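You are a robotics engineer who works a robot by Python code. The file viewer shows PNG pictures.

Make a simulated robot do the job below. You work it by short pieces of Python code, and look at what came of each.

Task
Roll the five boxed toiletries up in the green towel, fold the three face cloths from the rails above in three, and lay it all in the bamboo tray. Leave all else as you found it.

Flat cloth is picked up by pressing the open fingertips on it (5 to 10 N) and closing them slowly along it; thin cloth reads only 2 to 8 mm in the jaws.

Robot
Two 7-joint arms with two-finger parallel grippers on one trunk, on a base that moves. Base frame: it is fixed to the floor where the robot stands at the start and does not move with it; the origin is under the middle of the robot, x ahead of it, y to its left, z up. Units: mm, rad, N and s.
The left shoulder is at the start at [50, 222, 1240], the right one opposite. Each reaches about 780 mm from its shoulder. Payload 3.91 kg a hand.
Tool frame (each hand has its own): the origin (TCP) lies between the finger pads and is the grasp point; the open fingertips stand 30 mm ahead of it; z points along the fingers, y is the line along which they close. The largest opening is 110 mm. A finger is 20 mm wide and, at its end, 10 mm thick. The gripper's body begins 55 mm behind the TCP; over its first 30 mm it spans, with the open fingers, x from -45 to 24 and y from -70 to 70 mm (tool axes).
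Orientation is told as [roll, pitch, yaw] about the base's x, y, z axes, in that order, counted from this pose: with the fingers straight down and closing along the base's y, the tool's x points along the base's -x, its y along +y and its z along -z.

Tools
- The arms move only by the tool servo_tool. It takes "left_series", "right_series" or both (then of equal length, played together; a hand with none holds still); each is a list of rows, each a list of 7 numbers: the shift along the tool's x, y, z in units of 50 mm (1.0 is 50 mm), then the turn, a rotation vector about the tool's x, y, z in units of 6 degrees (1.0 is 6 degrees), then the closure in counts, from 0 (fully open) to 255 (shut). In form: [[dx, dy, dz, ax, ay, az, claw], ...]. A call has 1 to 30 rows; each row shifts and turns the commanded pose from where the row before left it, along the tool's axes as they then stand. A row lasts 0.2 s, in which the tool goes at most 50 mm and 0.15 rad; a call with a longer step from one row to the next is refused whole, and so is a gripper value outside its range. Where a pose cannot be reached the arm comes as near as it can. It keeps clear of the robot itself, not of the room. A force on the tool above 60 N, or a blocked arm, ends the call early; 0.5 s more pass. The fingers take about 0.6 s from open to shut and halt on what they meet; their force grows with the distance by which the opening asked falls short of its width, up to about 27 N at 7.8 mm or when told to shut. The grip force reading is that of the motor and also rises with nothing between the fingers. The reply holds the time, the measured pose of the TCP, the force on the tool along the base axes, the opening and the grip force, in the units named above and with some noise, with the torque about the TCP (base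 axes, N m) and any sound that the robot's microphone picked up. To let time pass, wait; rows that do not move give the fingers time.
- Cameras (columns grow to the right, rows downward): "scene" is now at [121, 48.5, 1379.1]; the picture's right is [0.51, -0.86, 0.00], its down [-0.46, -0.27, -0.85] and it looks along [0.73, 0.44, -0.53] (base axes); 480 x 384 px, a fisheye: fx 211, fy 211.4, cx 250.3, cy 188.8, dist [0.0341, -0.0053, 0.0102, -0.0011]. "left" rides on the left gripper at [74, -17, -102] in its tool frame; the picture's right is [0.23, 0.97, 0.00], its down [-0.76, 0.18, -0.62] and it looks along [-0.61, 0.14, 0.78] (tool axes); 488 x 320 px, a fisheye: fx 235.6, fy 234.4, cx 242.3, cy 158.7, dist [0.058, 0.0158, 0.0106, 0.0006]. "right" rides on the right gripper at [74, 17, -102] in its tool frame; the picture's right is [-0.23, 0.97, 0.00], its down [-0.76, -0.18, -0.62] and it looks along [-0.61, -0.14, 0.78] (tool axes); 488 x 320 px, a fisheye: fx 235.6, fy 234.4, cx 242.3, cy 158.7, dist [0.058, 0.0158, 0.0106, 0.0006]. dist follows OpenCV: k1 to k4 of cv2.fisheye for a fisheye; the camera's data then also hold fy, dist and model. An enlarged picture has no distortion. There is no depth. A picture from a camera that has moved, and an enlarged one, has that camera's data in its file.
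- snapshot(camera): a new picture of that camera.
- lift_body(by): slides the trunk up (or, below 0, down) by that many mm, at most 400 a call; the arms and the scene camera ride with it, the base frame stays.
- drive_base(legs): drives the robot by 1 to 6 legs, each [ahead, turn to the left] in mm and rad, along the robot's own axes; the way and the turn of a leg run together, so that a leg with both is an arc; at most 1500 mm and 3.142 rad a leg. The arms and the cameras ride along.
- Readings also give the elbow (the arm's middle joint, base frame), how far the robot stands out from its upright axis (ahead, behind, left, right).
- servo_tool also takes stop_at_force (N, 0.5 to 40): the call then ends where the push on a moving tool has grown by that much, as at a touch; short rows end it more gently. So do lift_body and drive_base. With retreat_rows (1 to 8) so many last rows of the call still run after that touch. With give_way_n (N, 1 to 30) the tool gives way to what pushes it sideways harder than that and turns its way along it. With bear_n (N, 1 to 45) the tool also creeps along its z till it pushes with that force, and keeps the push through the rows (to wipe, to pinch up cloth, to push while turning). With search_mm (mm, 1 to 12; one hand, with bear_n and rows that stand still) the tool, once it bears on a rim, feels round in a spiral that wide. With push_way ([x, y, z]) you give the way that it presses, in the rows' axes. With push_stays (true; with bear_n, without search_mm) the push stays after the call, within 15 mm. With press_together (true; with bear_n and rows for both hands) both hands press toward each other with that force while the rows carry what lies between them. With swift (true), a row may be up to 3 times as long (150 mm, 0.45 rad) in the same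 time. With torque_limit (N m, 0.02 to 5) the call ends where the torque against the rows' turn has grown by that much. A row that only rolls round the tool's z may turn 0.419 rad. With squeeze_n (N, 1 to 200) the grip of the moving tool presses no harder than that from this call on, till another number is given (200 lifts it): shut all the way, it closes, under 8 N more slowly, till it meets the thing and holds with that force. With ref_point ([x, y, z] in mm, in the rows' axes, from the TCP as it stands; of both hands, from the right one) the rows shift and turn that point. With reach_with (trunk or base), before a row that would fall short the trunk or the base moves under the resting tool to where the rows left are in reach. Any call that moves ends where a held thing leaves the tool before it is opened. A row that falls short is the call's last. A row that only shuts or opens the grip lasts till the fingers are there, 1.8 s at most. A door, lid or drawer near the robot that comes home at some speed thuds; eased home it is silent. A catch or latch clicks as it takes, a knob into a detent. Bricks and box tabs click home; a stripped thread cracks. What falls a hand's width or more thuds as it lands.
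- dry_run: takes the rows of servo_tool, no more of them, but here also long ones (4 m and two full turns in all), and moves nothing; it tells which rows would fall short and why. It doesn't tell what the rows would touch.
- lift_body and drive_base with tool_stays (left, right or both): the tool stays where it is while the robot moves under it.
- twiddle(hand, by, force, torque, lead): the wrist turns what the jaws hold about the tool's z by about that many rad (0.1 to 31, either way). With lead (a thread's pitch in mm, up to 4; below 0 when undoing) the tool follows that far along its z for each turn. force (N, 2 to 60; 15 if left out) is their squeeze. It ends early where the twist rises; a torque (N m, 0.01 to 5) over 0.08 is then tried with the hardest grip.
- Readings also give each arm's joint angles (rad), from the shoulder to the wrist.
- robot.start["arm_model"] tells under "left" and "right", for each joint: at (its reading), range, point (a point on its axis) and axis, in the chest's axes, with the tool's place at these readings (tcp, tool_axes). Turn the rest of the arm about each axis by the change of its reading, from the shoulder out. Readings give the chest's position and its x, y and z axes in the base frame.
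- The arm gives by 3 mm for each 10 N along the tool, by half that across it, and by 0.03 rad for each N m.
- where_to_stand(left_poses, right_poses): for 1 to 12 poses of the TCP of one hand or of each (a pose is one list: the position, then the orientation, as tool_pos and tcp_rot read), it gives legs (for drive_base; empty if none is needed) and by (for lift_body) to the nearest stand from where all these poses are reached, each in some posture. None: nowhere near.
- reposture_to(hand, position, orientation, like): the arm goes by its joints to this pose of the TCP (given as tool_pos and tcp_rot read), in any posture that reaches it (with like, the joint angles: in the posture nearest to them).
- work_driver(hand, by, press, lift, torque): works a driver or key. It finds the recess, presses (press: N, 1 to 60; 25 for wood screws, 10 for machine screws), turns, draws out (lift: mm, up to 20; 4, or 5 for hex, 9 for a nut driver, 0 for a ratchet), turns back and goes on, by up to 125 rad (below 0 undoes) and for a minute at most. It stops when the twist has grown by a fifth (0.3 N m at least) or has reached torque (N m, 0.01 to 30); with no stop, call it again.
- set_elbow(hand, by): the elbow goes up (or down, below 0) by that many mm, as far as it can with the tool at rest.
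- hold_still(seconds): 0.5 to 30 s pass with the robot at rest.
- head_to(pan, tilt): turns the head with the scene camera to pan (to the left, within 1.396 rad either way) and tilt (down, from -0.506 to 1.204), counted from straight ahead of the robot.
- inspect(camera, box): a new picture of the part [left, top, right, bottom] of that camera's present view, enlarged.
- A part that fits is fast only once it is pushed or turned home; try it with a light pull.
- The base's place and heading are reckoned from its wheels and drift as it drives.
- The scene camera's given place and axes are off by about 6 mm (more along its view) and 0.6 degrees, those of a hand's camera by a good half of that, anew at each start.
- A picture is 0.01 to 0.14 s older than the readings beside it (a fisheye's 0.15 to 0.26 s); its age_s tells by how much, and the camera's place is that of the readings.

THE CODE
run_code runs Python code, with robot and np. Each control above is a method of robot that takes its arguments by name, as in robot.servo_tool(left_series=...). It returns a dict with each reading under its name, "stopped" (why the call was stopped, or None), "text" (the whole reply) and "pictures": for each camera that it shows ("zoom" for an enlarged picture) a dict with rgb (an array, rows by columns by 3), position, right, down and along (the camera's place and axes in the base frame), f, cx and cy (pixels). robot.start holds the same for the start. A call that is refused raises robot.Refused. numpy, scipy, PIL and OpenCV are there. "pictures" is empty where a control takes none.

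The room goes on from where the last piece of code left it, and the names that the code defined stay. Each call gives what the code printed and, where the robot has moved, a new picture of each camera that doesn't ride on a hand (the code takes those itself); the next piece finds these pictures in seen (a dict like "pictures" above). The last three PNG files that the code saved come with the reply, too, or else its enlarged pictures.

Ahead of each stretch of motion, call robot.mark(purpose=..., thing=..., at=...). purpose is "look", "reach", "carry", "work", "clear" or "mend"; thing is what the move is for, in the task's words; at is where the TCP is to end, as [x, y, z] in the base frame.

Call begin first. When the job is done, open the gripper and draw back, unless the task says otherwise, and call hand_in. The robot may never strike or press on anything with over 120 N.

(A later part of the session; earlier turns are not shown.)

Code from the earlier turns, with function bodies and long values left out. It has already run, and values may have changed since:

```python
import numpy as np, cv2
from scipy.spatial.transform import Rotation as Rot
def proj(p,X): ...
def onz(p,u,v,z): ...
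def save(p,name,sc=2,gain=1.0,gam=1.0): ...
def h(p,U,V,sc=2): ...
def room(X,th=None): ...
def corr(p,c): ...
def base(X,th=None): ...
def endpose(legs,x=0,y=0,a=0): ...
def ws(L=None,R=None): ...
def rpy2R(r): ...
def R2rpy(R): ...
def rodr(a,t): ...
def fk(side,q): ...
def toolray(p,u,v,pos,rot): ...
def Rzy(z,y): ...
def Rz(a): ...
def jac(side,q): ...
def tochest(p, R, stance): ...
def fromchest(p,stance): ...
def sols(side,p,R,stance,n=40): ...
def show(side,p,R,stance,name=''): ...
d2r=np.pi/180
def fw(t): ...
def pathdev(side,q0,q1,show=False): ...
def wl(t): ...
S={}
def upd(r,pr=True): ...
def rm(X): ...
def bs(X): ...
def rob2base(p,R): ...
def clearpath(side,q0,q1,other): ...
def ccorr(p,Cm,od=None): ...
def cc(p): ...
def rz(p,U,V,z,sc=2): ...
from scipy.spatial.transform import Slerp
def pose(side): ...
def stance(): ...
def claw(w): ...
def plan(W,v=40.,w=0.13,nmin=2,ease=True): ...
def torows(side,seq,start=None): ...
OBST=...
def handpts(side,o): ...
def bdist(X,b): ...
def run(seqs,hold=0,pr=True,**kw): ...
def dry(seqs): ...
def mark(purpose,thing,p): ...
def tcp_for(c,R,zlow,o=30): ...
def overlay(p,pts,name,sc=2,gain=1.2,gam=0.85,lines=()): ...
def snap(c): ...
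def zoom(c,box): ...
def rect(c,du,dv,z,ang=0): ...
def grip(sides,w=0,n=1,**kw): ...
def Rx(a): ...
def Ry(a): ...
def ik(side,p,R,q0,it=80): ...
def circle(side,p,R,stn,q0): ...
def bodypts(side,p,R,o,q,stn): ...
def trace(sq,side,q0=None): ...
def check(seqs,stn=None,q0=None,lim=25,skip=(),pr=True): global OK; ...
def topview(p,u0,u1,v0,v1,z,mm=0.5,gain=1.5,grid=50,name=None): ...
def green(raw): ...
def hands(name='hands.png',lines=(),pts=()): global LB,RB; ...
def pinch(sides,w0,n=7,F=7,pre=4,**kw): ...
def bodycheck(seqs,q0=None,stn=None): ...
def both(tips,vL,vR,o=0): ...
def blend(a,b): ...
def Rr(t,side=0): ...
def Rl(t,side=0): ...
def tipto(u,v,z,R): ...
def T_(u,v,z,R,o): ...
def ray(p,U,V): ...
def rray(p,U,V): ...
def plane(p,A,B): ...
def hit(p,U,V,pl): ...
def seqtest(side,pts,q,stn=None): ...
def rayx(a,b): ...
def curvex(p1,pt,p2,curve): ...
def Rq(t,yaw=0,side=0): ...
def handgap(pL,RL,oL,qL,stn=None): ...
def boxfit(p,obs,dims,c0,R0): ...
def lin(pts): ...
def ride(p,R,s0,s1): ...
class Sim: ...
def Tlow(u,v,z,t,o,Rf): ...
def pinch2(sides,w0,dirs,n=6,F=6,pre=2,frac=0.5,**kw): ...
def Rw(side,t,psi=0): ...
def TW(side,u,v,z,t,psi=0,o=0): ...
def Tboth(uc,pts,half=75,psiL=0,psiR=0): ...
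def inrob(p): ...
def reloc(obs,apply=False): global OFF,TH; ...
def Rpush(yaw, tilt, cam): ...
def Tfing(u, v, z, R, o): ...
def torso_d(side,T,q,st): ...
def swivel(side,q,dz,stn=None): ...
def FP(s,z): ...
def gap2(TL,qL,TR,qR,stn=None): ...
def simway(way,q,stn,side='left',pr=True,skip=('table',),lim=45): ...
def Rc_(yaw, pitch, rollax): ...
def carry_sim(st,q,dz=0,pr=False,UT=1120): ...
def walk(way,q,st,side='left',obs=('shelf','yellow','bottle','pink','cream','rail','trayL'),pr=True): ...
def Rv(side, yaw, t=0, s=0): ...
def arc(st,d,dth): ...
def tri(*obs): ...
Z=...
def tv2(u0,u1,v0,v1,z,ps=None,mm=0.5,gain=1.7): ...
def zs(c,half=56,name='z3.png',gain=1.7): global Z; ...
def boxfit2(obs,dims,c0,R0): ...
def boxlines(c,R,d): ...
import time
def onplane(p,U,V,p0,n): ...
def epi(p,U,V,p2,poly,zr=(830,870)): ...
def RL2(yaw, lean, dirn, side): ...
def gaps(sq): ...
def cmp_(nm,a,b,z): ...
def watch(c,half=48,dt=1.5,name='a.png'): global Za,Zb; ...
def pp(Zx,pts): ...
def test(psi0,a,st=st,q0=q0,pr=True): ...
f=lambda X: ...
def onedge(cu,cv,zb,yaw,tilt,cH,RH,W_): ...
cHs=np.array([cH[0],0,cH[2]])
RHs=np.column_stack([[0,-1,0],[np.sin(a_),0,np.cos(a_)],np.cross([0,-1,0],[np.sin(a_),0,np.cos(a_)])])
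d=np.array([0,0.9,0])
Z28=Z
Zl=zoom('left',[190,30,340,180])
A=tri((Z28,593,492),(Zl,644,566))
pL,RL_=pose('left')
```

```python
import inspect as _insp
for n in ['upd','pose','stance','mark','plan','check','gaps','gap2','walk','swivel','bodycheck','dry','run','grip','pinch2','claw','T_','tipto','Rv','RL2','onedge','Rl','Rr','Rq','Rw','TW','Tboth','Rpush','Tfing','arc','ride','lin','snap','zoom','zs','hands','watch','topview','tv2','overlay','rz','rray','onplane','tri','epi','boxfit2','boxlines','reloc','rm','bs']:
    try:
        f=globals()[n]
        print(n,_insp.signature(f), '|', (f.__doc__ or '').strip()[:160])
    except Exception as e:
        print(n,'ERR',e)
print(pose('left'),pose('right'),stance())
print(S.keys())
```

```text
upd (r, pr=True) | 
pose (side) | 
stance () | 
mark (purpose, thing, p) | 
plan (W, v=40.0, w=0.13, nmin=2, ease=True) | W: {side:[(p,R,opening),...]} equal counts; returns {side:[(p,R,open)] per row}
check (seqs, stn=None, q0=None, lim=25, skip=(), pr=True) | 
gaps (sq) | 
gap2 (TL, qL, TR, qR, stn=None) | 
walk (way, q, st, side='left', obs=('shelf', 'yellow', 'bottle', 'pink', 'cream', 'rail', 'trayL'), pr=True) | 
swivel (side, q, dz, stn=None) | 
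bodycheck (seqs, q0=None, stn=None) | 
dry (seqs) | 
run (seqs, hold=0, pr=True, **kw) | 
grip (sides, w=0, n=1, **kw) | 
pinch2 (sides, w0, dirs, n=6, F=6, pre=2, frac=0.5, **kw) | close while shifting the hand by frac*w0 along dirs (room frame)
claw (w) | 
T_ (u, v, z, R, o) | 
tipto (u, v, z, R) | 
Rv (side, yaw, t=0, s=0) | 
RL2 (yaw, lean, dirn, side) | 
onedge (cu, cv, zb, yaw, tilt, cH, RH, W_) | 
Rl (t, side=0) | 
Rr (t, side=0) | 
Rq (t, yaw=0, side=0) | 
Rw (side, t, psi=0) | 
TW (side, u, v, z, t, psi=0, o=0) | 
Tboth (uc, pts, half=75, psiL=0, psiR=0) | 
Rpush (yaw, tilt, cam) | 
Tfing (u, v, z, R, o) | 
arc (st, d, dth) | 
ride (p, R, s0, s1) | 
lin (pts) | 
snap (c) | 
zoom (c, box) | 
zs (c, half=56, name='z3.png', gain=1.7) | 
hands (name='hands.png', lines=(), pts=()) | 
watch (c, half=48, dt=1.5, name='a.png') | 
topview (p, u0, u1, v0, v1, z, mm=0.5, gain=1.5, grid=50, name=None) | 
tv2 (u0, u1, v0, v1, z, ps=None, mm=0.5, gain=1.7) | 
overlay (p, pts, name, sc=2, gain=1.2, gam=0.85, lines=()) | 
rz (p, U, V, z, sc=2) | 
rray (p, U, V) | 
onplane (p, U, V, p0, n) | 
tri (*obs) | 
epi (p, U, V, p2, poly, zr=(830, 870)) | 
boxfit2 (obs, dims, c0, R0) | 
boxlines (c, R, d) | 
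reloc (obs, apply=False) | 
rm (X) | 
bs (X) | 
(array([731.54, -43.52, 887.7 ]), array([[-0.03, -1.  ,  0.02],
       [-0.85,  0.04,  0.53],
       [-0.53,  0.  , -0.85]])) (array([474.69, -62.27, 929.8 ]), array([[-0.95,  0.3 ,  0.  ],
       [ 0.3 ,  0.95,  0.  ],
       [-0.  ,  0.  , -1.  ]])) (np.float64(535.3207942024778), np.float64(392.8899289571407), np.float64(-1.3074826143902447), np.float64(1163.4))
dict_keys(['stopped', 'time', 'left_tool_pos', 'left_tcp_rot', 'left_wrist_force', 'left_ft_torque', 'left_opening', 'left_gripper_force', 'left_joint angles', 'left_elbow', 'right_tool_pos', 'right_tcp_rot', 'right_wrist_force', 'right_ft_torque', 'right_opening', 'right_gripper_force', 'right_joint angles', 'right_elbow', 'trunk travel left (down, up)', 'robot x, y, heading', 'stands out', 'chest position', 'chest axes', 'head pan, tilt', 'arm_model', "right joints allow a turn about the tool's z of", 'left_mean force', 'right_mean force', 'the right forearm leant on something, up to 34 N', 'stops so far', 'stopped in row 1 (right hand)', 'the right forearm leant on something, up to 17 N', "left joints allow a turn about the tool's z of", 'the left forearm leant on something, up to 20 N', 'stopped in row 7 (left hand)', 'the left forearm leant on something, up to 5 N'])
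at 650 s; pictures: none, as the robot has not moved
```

```python
import dis
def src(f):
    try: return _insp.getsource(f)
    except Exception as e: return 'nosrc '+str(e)
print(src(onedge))
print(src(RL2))
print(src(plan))
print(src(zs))
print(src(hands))
print(cHs,RHs)
zs((700,-60,850),half=70,name='z3.png')
hands()
```

```text
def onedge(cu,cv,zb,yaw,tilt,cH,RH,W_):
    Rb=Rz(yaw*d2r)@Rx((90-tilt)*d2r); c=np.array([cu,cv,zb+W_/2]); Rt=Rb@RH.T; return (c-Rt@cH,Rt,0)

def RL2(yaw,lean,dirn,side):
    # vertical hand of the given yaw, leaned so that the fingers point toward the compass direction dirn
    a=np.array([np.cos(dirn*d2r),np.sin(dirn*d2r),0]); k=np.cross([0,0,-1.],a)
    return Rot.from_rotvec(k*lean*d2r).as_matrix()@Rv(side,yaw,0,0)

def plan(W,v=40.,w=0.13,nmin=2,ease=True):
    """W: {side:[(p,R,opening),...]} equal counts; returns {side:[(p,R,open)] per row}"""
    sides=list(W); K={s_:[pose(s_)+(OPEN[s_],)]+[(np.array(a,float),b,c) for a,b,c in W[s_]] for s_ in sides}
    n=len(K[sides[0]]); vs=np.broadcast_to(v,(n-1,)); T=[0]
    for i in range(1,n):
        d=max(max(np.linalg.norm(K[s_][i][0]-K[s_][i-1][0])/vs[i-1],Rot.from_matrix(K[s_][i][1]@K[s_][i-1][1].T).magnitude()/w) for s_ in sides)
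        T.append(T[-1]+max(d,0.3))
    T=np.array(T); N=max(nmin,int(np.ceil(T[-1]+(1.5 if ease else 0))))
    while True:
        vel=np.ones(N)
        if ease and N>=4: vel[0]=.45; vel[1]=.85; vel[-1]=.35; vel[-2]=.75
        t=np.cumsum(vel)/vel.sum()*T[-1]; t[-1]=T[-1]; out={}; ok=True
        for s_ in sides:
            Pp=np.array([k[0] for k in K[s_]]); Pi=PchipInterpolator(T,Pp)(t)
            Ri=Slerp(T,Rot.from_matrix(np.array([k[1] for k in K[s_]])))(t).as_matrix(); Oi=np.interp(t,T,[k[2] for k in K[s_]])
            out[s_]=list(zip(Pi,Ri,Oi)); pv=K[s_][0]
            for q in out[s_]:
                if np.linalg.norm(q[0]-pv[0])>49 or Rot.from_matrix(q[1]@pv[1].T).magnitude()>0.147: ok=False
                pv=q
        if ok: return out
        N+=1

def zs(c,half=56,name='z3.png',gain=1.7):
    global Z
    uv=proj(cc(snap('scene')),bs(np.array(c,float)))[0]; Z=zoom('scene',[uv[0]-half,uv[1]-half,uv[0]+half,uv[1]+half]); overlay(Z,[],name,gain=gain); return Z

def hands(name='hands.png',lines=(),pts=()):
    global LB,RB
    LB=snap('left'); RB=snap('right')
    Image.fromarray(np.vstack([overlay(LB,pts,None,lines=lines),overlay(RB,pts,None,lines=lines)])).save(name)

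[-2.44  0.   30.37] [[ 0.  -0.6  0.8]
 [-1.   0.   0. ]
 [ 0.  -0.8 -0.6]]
at 650 s; pictures: z3.png, hands.png
```

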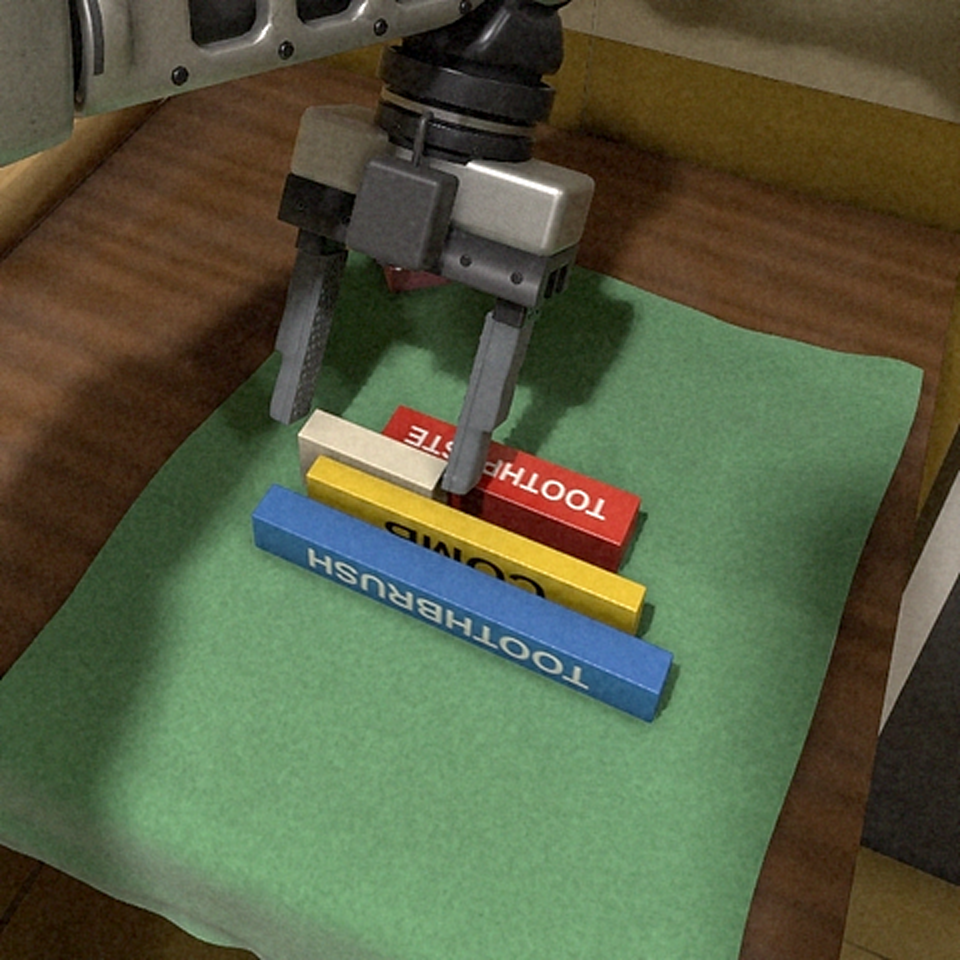

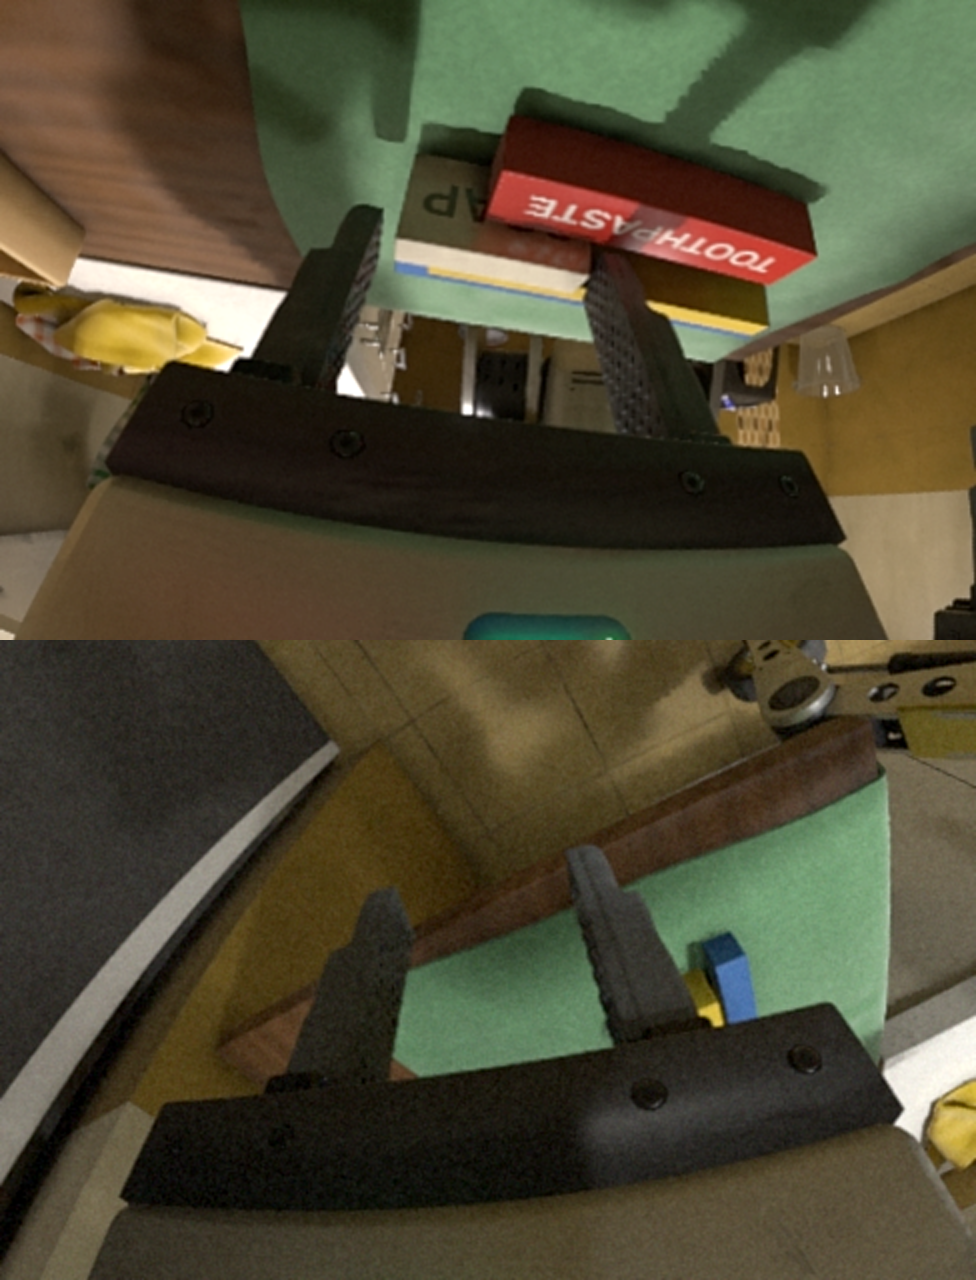

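```python
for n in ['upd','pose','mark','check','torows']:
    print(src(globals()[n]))
print(OBST)
c=np.array([(776.6,-143),(794.3,-169.2),(711.6,-194.2),(731,-219.5)])
print(c.mean(0), np.linalg.norm(c[0]-c[2]),np.linalg.norm(c[1]-c[3]),np.linalg.norm(c[0]-c[1]),np.linalg.norm(c[2]-c[3]))
d=(c[0]+c[1]-c[2]-c[3]); print(np.degrees(np.arctan2(d[1],d[0])))
print(Rot.from_matrix(RHs).as_euler('xyz',degrees=True), RHs)
```

```text
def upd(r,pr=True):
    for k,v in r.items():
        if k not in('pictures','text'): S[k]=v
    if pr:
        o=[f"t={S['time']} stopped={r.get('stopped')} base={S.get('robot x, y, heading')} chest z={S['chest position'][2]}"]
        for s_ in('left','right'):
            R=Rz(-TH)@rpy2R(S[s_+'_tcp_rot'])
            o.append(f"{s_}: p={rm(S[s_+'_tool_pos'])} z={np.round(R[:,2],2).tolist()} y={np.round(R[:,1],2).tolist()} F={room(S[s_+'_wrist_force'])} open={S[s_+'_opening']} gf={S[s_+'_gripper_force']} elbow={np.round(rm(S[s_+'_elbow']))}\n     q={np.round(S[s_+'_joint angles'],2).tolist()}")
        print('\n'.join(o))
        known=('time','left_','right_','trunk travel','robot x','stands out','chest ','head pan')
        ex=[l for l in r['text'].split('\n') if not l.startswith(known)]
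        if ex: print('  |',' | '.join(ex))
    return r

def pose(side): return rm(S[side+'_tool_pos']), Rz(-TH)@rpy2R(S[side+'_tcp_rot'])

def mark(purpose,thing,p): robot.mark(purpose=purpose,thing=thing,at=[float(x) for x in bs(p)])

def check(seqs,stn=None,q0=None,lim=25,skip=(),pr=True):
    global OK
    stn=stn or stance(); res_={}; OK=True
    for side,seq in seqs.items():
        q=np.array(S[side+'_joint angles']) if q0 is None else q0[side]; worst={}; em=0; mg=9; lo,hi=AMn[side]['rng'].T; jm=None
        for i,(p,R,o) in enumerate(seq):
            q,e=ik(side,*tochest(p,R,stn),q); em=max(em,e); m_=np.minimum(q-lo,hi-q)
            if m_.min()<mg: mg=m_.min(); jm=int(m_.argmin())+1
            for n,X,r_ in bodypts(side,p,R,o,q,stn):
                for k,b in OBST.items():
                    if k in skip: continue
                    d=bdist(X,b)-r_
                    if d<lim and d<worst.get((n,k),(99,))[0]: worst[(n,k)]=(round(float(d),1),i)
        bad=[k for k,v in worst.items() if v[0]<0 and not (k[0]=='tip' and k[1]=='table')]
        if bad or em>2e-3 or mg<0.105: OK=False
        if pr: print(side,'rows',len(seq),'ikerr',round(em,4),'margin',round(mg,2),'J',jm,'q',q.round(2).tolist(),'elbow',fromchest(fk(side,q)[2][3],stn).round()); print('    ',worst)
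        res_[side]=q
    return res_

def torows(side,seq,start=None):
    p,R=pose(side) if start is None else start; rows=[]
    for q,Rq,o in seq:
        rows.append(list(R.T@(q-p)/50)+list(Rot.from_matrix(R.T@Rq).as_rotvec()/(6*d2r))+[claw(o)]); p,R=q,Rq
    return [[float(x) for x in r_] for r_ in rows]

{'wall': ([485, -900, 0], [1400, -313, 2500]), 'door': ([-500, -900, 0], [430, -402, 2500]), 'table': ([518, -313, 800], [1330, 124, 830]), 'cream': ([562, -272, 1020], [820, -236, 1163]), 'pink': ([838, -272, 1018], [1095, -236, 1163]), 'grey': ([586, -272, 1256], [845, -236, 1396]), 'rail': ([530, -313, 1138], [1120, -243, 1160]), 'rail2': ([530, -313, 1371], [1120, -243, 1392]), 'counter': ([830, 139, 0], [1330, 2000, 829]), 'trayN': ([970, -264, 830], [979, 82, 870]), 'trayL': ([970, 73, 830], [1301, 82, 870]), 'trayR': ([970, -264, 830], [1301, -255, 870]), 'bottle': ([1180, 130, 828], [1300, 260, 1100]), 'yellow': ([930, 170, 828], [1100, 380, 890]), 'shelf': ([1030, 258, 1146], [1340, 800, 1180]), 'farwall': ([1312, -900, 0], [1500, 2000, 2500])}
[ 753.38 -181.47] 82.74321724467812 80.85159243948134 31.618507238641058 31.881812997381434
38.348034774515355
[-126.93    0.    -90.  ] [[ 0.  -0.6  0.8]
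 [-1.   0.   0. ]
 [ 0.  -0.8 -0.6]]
at 650 s; pictures: none, as the robot has not moved
```

```python
cyaw=38.4; cc0=np.array([753.4,-181.5]); ey=np.array([-np.sin(cyaw*d2r),np.cos(cyaw*d2r)]); ex=np.array([np.cos(cyaw*d2r),np.sin(cyaw*d2r)])
a_=53
Rp=RL2(cyaw-180,a_,cyaw-90,'left')
print(Rp.round(2))
tp=cc0+ey*(-1.0)
p0,R0=pose('left')
Rmid=Slerp([0,1],Rot.from_matrix([R0,Rp]))(0.5).as_matrix()
W={'left':[(p0+[0,0,22],R0,70),T_(742,-100,912,Rmid,84),T_(tp[0],tp[1],872,Rp,94)]}
sq=plan(W,v=40,w=0.13); q_=check(sq); print(OK); print(gaps(sq) if False else '')
for p,R,o in sq['left']: print((p+30*R[:,2]).round(),round(o))
sq2={'left':lin([T_(tp[0],tp[1],872,Rp,94),T_(tp[0],tp[1],842,Rp,94)])}; check(sq2,q0=q_)
```

```text
[[ 0.37 -0.78  0.5 ]
 [-0.47 -0.62 -0.63]
 [ 0.8   0.   -0.6 ]]
left rows 15 ikerr 0.0001 margin 0.1 J 6 q [1.46, 0.1, -1.96, 1.31, 0.61, -1.38, -1.19] elbow [ 851.  120. 1122.]
     {}
False

[732. -28. 882.] 70
[732. -31. 891.] 72
[733. -39. 898.] 74
[735. -50. 903.] 76
[737. -63. 907.] 78
[739. -77. 910.] 80
[741. -91. 911.] 83
[ 743. -104.  912.] 84
[ 744. -116.  911.] 86
[ 746. -129.  907.] 88
[ 748. -142.  901.] 89
[ 750. -155.  894.] 91
[ 752. -168.  884.] 92
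[ 753. -178.  876.] 93
[ 754. -182.  872.] 94
left rows 1 ikerr 0.0 margin 0.48 J 2 q [1.4, 0.07, -1.99, 1.24, 0.58, -1.34, -1.17] elbow [ 843.  121. 1104.]
     {('tip', 'table'): (4.0, 0), ('fing', 'table'): (19.1, 0)}
at 650 s; pictures: none, as the robot has not moved
```

```python
mark('reach','cap box',tipto(tp[0],tp[1],842,Rp))
r=run(sq); time.sleep(0.3)
hands(lines=boxlines(np.array([cc0[0],cc0[1],839.75]),Rz(cyaw*d2r),(81,32,13.5)))
zs((720,-100,850),half=56,name='z3.png');
```

```text
t=653.4 stopped=None base=[182.7, 619.5, -0.689] chest z=1164.6
left: p=[ 739.01 -163.59  890.6 ] z=[0.49, -0.63, -0.6] y=[-0.79, -0.62, 0.0] F=[-0.87  0.5  -1.9 ] open=93.4 gf=0.0 elbow=[ 854.  123. 1115.]
     q=[1.43, 0.11, -1.92, 1.31, 0.57, -1.39, -1.22]
right: p=[474.69 -62.27 929.9 ] z=[0.0, 0.0, -1.0] y=[0.3, 0.95, 0.0] F=[ 0.67  1.98 -1.4 ] open=51.3 gf=0.0 elbow=[ 198.   21. 1143.]
     q=[1.48, 0.8, -1.6, 1.87, 1.48, -1.49, 0.08]
  | left joints allow a turn about the tool's z of: [2.094, -5.236] | stops so far: 2
   err {'left': [-0.1, -0.1, 0.5]}
at 653 s; pictures: scene, hands.png, z3.png
```

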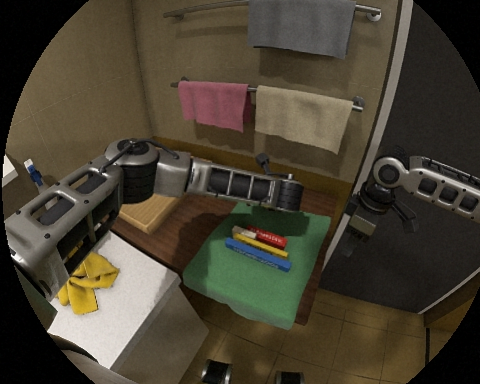

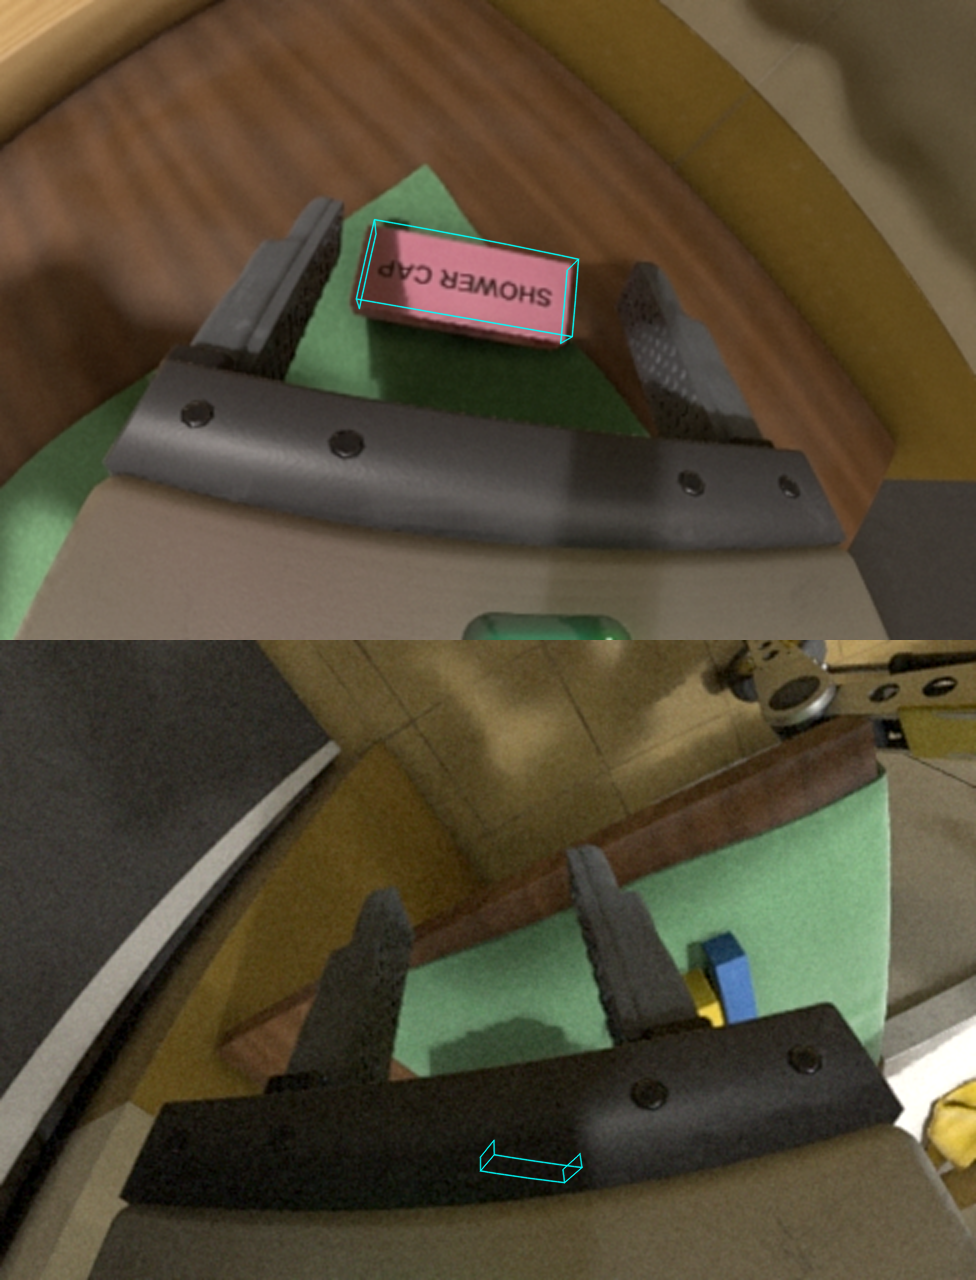

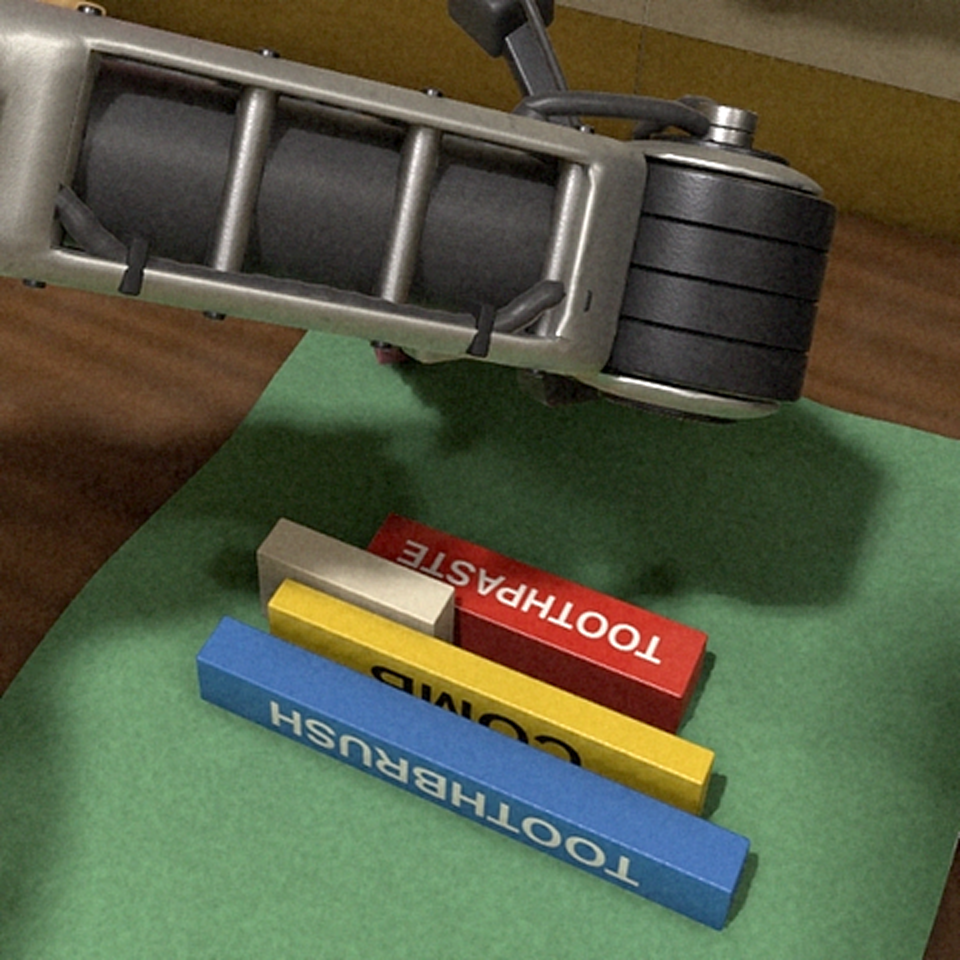

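```python
ZH=zoom('left',[160,90,310,190]); overlay(ZH,[],'zh.png',gain=1.4)
print(ZH['rgb'].shape)
for nm,U,V,z in [('soap nl',257,552,867),('soap fl',284,519,867),('soap fr',455,591,867),('soap nr',435,627,867),('tp fl',390,513,854.5),('tp fr',708,634,854.5),('tp nr',682,699,854.5),('comb fl',287,578,862),('comb fr',714,751,862),('comb nr',703,783,862),('comb nl',268,603,862)]:
    print(nm,rz(Z,U,V,z).round(1))
```

```text
(488, 488, 3)
soap nl [762.5 -19.5 867. ]
soap fl [761. -35. 867.]
soap fr [700.  -31.7 867. ]
soap nr [700.2 -16.8 867. ]
tp fl [735.5 -61.1 854.5]
tp fr [625.8 -58.4 854.5]
tp nr [626.1 -32.4 854.5]
comb fl [751.2 -17.9 862. ]
comb fr [611.9 -14.3 862. ]
comb nr [611.9  -3.1 862. ]
comb nl [752.1  -6.9 862. ]
at 653 s; pictures: zh.png
```

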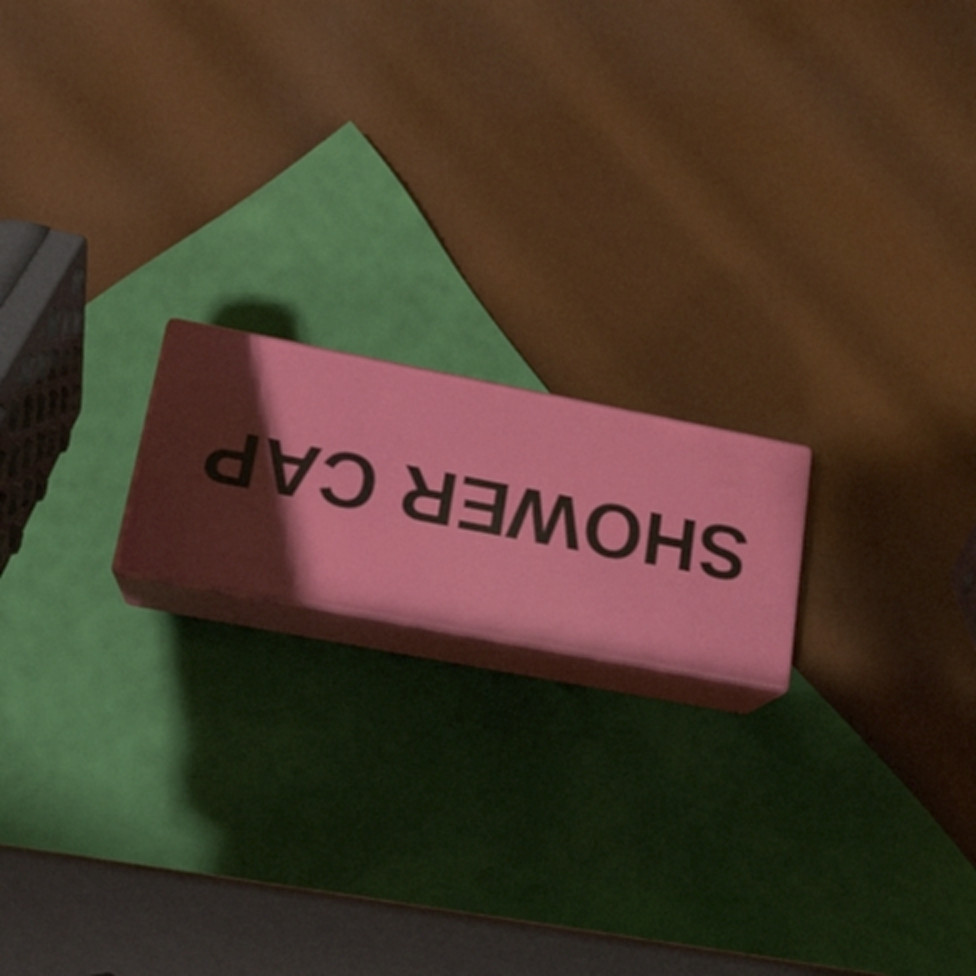

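```python
obs=[((1,-1,1),ZH,169,318),((-1,-1,1),ZH,812,447),((-1,1,1),ZH,789,691),((1,1,1),ZH,112,571),((1,1,-1),ZH,127,604),((-1,1,-1),ZH,749,712)]
cC,RC=boxfit2(obs,(80,32,13.5),np.array([753,-181,840.]),Rz(38*d2r))
for s,p,U,V in obs[:4]: print(rz(p,U,V,846.5).round(1))
print('corner',rz(ZH,351,121,833).round(1))
```

```text
c [ 752.9 -178.   839.8] yaw/pitch/roll [38.2  0.   0.4] res 0.3
[ 794.3 -165.7  846.5]
[ 731.2 -215.4  846.5]
[ 711.6 -190.4  846.5]
[ 774.8 -140.8  846.5]
corner [ 806.6 -206.6  833. ]
at 653 s; pictures: none, as the robot has not moved
```

```python
cyaw=38.2; ey=np.array([-np.sin(cyaw*d2r),np.cos(cyaw*d2r)])
Rp=RL2(cyaw-180,53,cyaw-90,'left'); tp=cC[:2]+ey*(0.0)
sq=plan({'left':[T_(tp[0],tp[1],858,Rp,92),T_(tp[0],tp[1],843.0,Rp,90)]},v=14); check(sq)
r=run(sq,pr=False)
r=grip(['left'],0,n=1,squeeze_n=15); upd(r)
time.sleep(0.2); hands()
```

```text
left rows 4 ikerr 0.0001 margin 0.5 J 2 q [1.37, 0.09, -1.95, 1.27, 0.53, -1.36, -1.18] elbow [ 848.  124. 1098.]
     {('tip', 'table'): (5.0, 3), ('fing', 'table'): (20.1, 3)}
t=655.7 stopped=None base=[182.7, 619.5, -0.689] chest z=1164.5
left: p=[ 737.75 -159.14  860.6 ] z=[0.5, -0.63, -0.6] y=[-0.78, -0.62, 0.0] F=[-0.36 -0.85 -0.8 ] open=78.0 gf=15.0 elbow=[ 845.  123. 1100.]
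     q=[1.38, 0.08, -1.96, 1.26, 0.55, -1.36, -1.17]
right: p=[474.69 -62.27 929.8 ] z=[0.0, 0.0, -1.0] y=[0.3, 0.95, 0.0] F=[ 0.47  1.87 -1.5 ] open=51.3 gf=0.0 elbow=[ 198.   21. 1143.]
     q=[1.48, 0.8, -1.6, 1.87, 1.48, -1.49, 0.08]
  | left joints allow a turn about the tool's z of: [2.094, -5.061] | stops so far: 2
at 656 s; pictures: scene, hands.png
```

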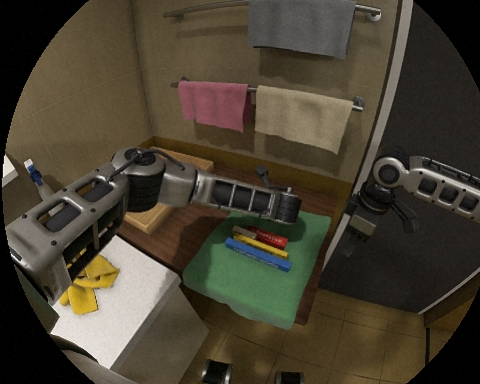

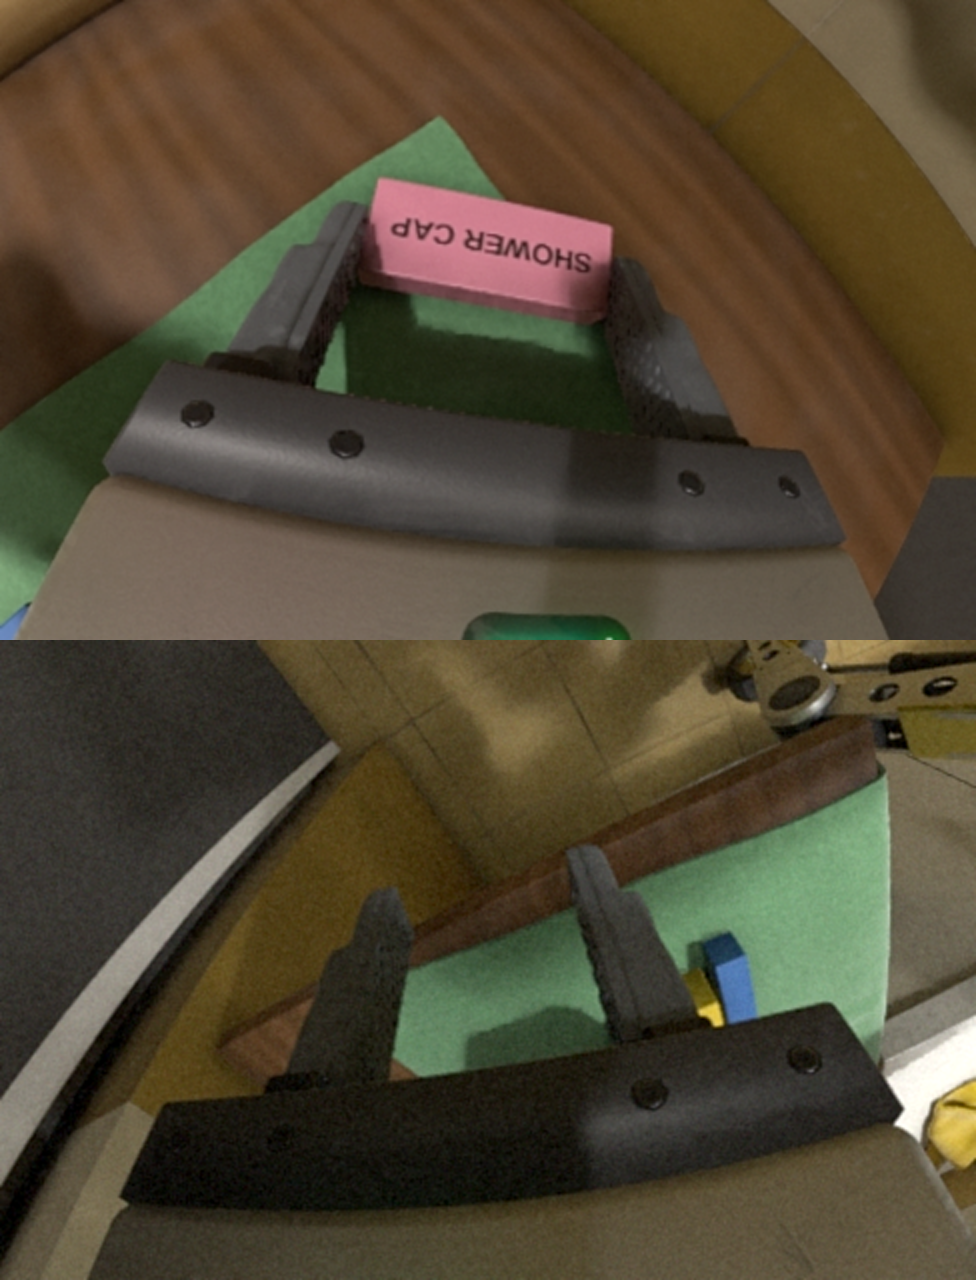

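```python
ZH=zoom('left',[170,75,320,175]); overlay(ZH,[],'zh.png',gain=1.4,lines=boxlines(cC,RC,(80,32,13.5)))
p0,R0=pose('left'); cHc=R0.T@(cC-p0); RHc=R0.T@RC; print(cHc.round(1),RHc.round(2))
Th=onedge(641,-22.3,870,-1.6,5,cHc,RHc,32)
Rm=Slerp([0,1],Rot.from_matrix([R0,Th[1]]))(0.55).as_matrix()
W={'left':[(p0+[-3,3,28],R0,0),T_(680,-90,905,Rm,0),(Th[0]+[0,-4,10],Th[1],0),Th]}
sq=plan(W,v=32,w=0.12); q_=check(sq); print(gaps({'left':sq['left'],'right':[pose('right')+(51,)]*len(sq['left'])}))
for p,R,o in sq['left']:
    c=p+R@cHc; Rb=R@RHc; zs_=[(c+Rb@(np.array([a,b,e])*[40,16,6.75]))[2] for a in(-1,1) for b in (-1,1) for e in(-1,1)]
    print(c.round(),round(min(zs_)))
```

```text
[-2.1 -0.1 31.9] [[ 0.   -0.6   0.8 ]
 [-1.   -0.01 -0.  ]
 [ 0.   -0.8  -0.6 ]]
left rows 17 ikerr 0.0 margin 0.1 J 6 q [1.42, -0.15, -1.65, 0.69, 1.81, -1.89, -2.56] elbow [ 777.  108. 1119.]
     {('tip', 'table'): (20.4, 0)}
(61, 'bar', 'box')
[ 752. -177.  856.] 849
[ 748. -173.  871.] 863
[ 741. -165.  880.] 869
[ 732. -155.  887.] 873
[ 722. -143.  892.] 877
[ 712. -130.  897.] 879
[ 701. -117.  900.] 881
[ 692. -104.  902.] 882
[683. -92. 903.] 882
[675. -82. 903.] 881
[667. -72. 903.] 881
[659. -63. 902.] 881
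[652. -54. 901.] 881
[646. -45. 900.] 881
[642. -35. 898.] 880
[641. -26. 896.] 879
[641. -22. 886.] 869
at 656 s; pictures: zh.png
```

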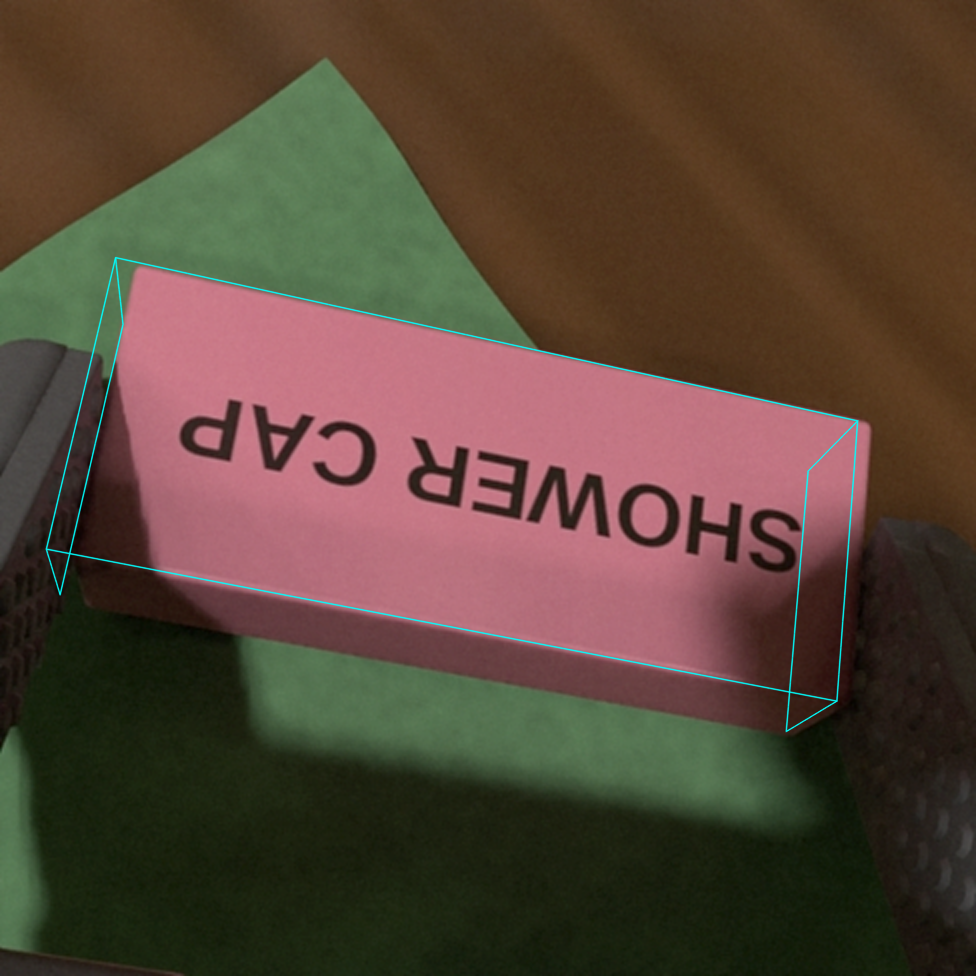

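```python
mark('carry','cap box',onedge(641,-22.3,847,-1.6,5,cHc,RHc,32)[0])
r=run(sq); time.sleep(0.3)
p1,R1=pose('left'); cb=p1+R1@cHc; Rb=R1@RHc; print(cb.round(1))
ZH=zoom('left',[140,40,350,200]); overlay(ZH,[],'zh.png',gain=1.6,lines=boxlines(cb,Rb,(80,32,13.5)))
zs((660,-25,860),half=36,name='z3.png'); overlay(Z,[],'z3.png',gain=1.7,lines=boxlines(cb,Rb,(80,32,13.5)));
```

```text
t=659.6 stopped=None base=[182.7, 619.5, -0.689] chest z=1164.0
left: p=[640.13 -40.2  911.9 ] z=[0.02, 0.52, -0.85] y=[-1.0, 0.03, -0.01] F=[ 2.33 -1.9   1.2 ] open=78.0 gf=14.8 elbow=[ 777.  110. 1110.]
     q=[1.38, -0.15, -1.55, 0.7, 1.71, -1.92, -2.55]
right: p=[474.69 -62.27 929.8 ] z=[0.0, 0.0, -1.0] y=[0.3, 0.95, 0.0] F=[ 0.11  1.02 -2.3 ] open=51.3 gf=0.1 elbow=[ 198.   21. 1142.]
     q=[1.47, 0.8, -1.6, 1.87, 1.48, -1.5, 0.08]
  | left joints allow a turn about the tool's z of: [0.349, -5.585] | stops so far: 2
   err {'left': [-0.1, 0.5, -0.2]}
[641.  -21.8 885.8]
at 660 s; pictures: scene, zh.png, z3.png
```

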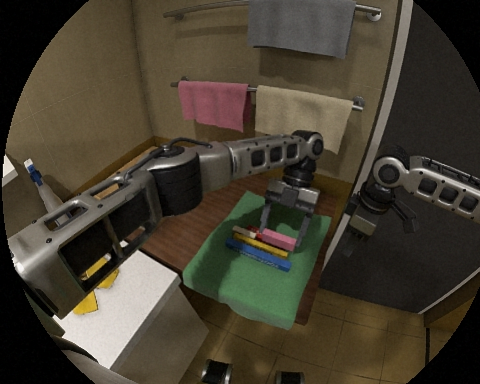

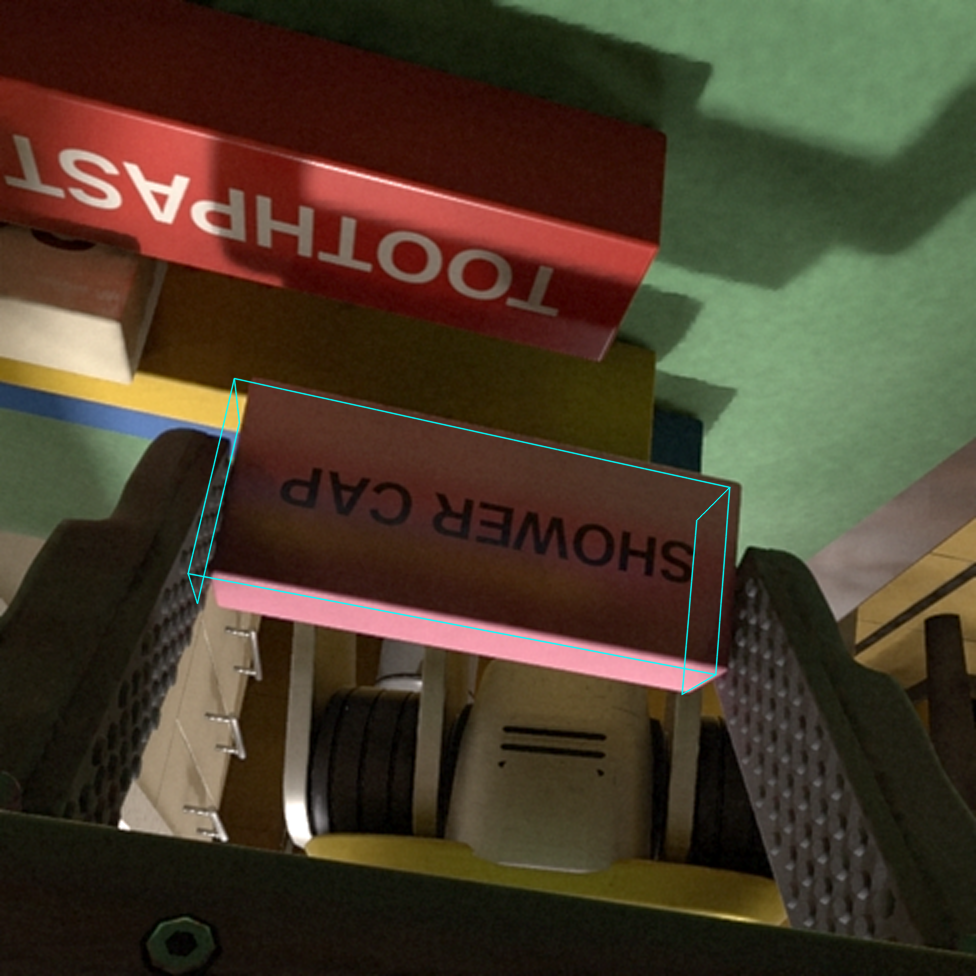

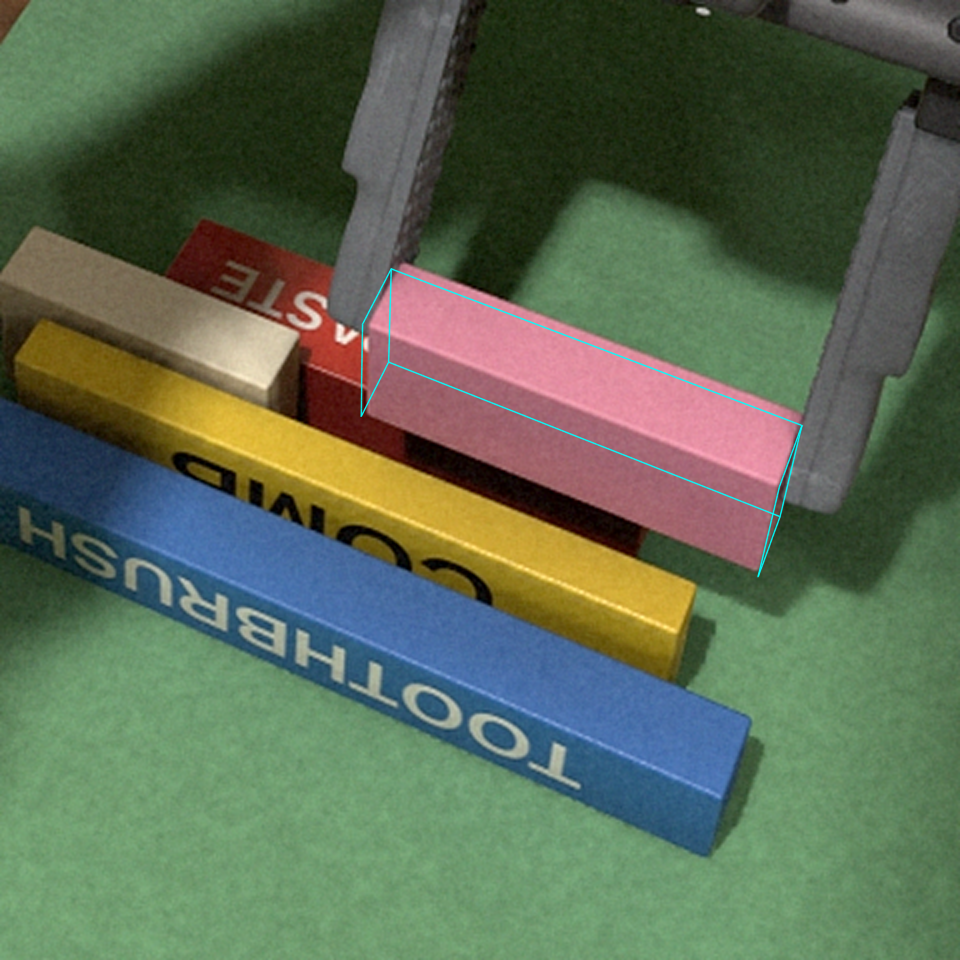

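```python
print('tp far r',rz(ZH,659,247,854.5).round(1),'near r',rz(ZH,601,360,854.5).round(1),'far bottom',rz(ZH,666,136,833).round(1),'near left',rz(ZH,0,221,854.5).round(1))
print('comb far bottom r',rz(ZH,655,351,833).round(1),'comb far top',rz(ZH,134,372,862).round(1),rz(ZH,240,393,862).round(1))
print('soap',rz(ZH,123,320,867).round(1),rz(ZH,131,381,867).round(1))
for b in(-1,):
    for a in(-1,1):
        print([ (cb+Rb@(np.array([a,b,e])*[40,16,6.75])).round(1) for e in(-1,1)])
# cap in the scene frame, at its model heights
print(rz(Z,400,263,902.3).round(1),rz(Z,803,415,902.3).round(1),rz(Z,779,484,901.2).round(1),rz(Z,757,570,869.3).round(1),rz(Z,365,413,869.3).round(1))
print('comb',rz(Z,696,587,862).round(1),rz(Z,677,634,862).round(1),'tp',rz(Z,300,360,854.5).round(1))
```

```text
tp far r [623.9 -57.8 854.5] near r [624.9 -33.  854.5] far bottom [623.9 -57.4 833. ] near left [718.4 -35.3 854.5]
comb far bottom r [610.1 -13.2 833. ] comb far top [700.3 -15.  862. ] [682.6 -15.1 862. ]
soap [697.5 -34.7 867. ] [698.8 -19.7 867. ]
[array([601.1, -15.3, 869.3]), array([600.8, -28.8, 870.5])]
[array([681.1, -17.6, 869.3]), array([680.7, -31.1, 870.5])]
[679.7 -30.2 902.3] [601.1 -28.2 902.3] [601.3 -12.9 901.2] [601.6 -16.5 869.3] [680.6 -18.6 869.3]
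comb [611.3 -13.2 862. ] [611.8  -2.3 862. ] tp [701.1 -35.5 854.5]
at 660 s; pictures: none, as the robot has not moved
```

```python
Tl=onedge(641,-23.2,847,-1.6,4,cHc,RHc,32)
sq=plan({'left':[((p1+Tl[0])/2+[0,-0.3,0],Tl[1],0),Tl]},v=9); check(sq)
r=run(sq,pr=False); print(room(S['left_wrist_force']),S['left_opening'])
r=grip(['left'],85,n=2); upd(r)
zs((680,-25,860),half=44,name='z3.png');
```

```text
left rows 5 ikerr 0.0001 margin 0.1 J 6 q [1.36, -0.2, -1.63, 0.58, 1.74, -1.89, -2.62] elbow [ 761.  111. 1103.]
     {}
[ 1.22  2.57 13.3 ] 78.0
t=662.5 stopped=None base=[182.7, 619.5, -0.689] chest z=1164.0
left: p=[639.77 -42.77 894.5 ] z=[0.02, 0.54, -0.84] y=[-1.0, 0.03, -0.01] F=[1.17 1.13 0.  ] open=84.8 gf=0.1 elbow=[ 758.  111. 1102.]
     q=[1.35, -0.21, -1.57, 0.56, 1.68, -1.92, -2.62]
right: p=[474.63 -62.35 929.9 ] z=[0.0, 0.0, -1.0] y=[0.3, 0.95, 0.0] F=[ 0.99  1.39 -1.3 ] open=51.3 gf=0.0 elbow=[ 198.   21. 1142.]
     q=[1.47, 0.8, -1.6, 1.87, 1.48, -1.5, 0.08]
  | left joints allow a turn about the tool's z of: [0.349, -5.585] | stops so far: 2
at 663 s; pictures: scene, z3.png
```

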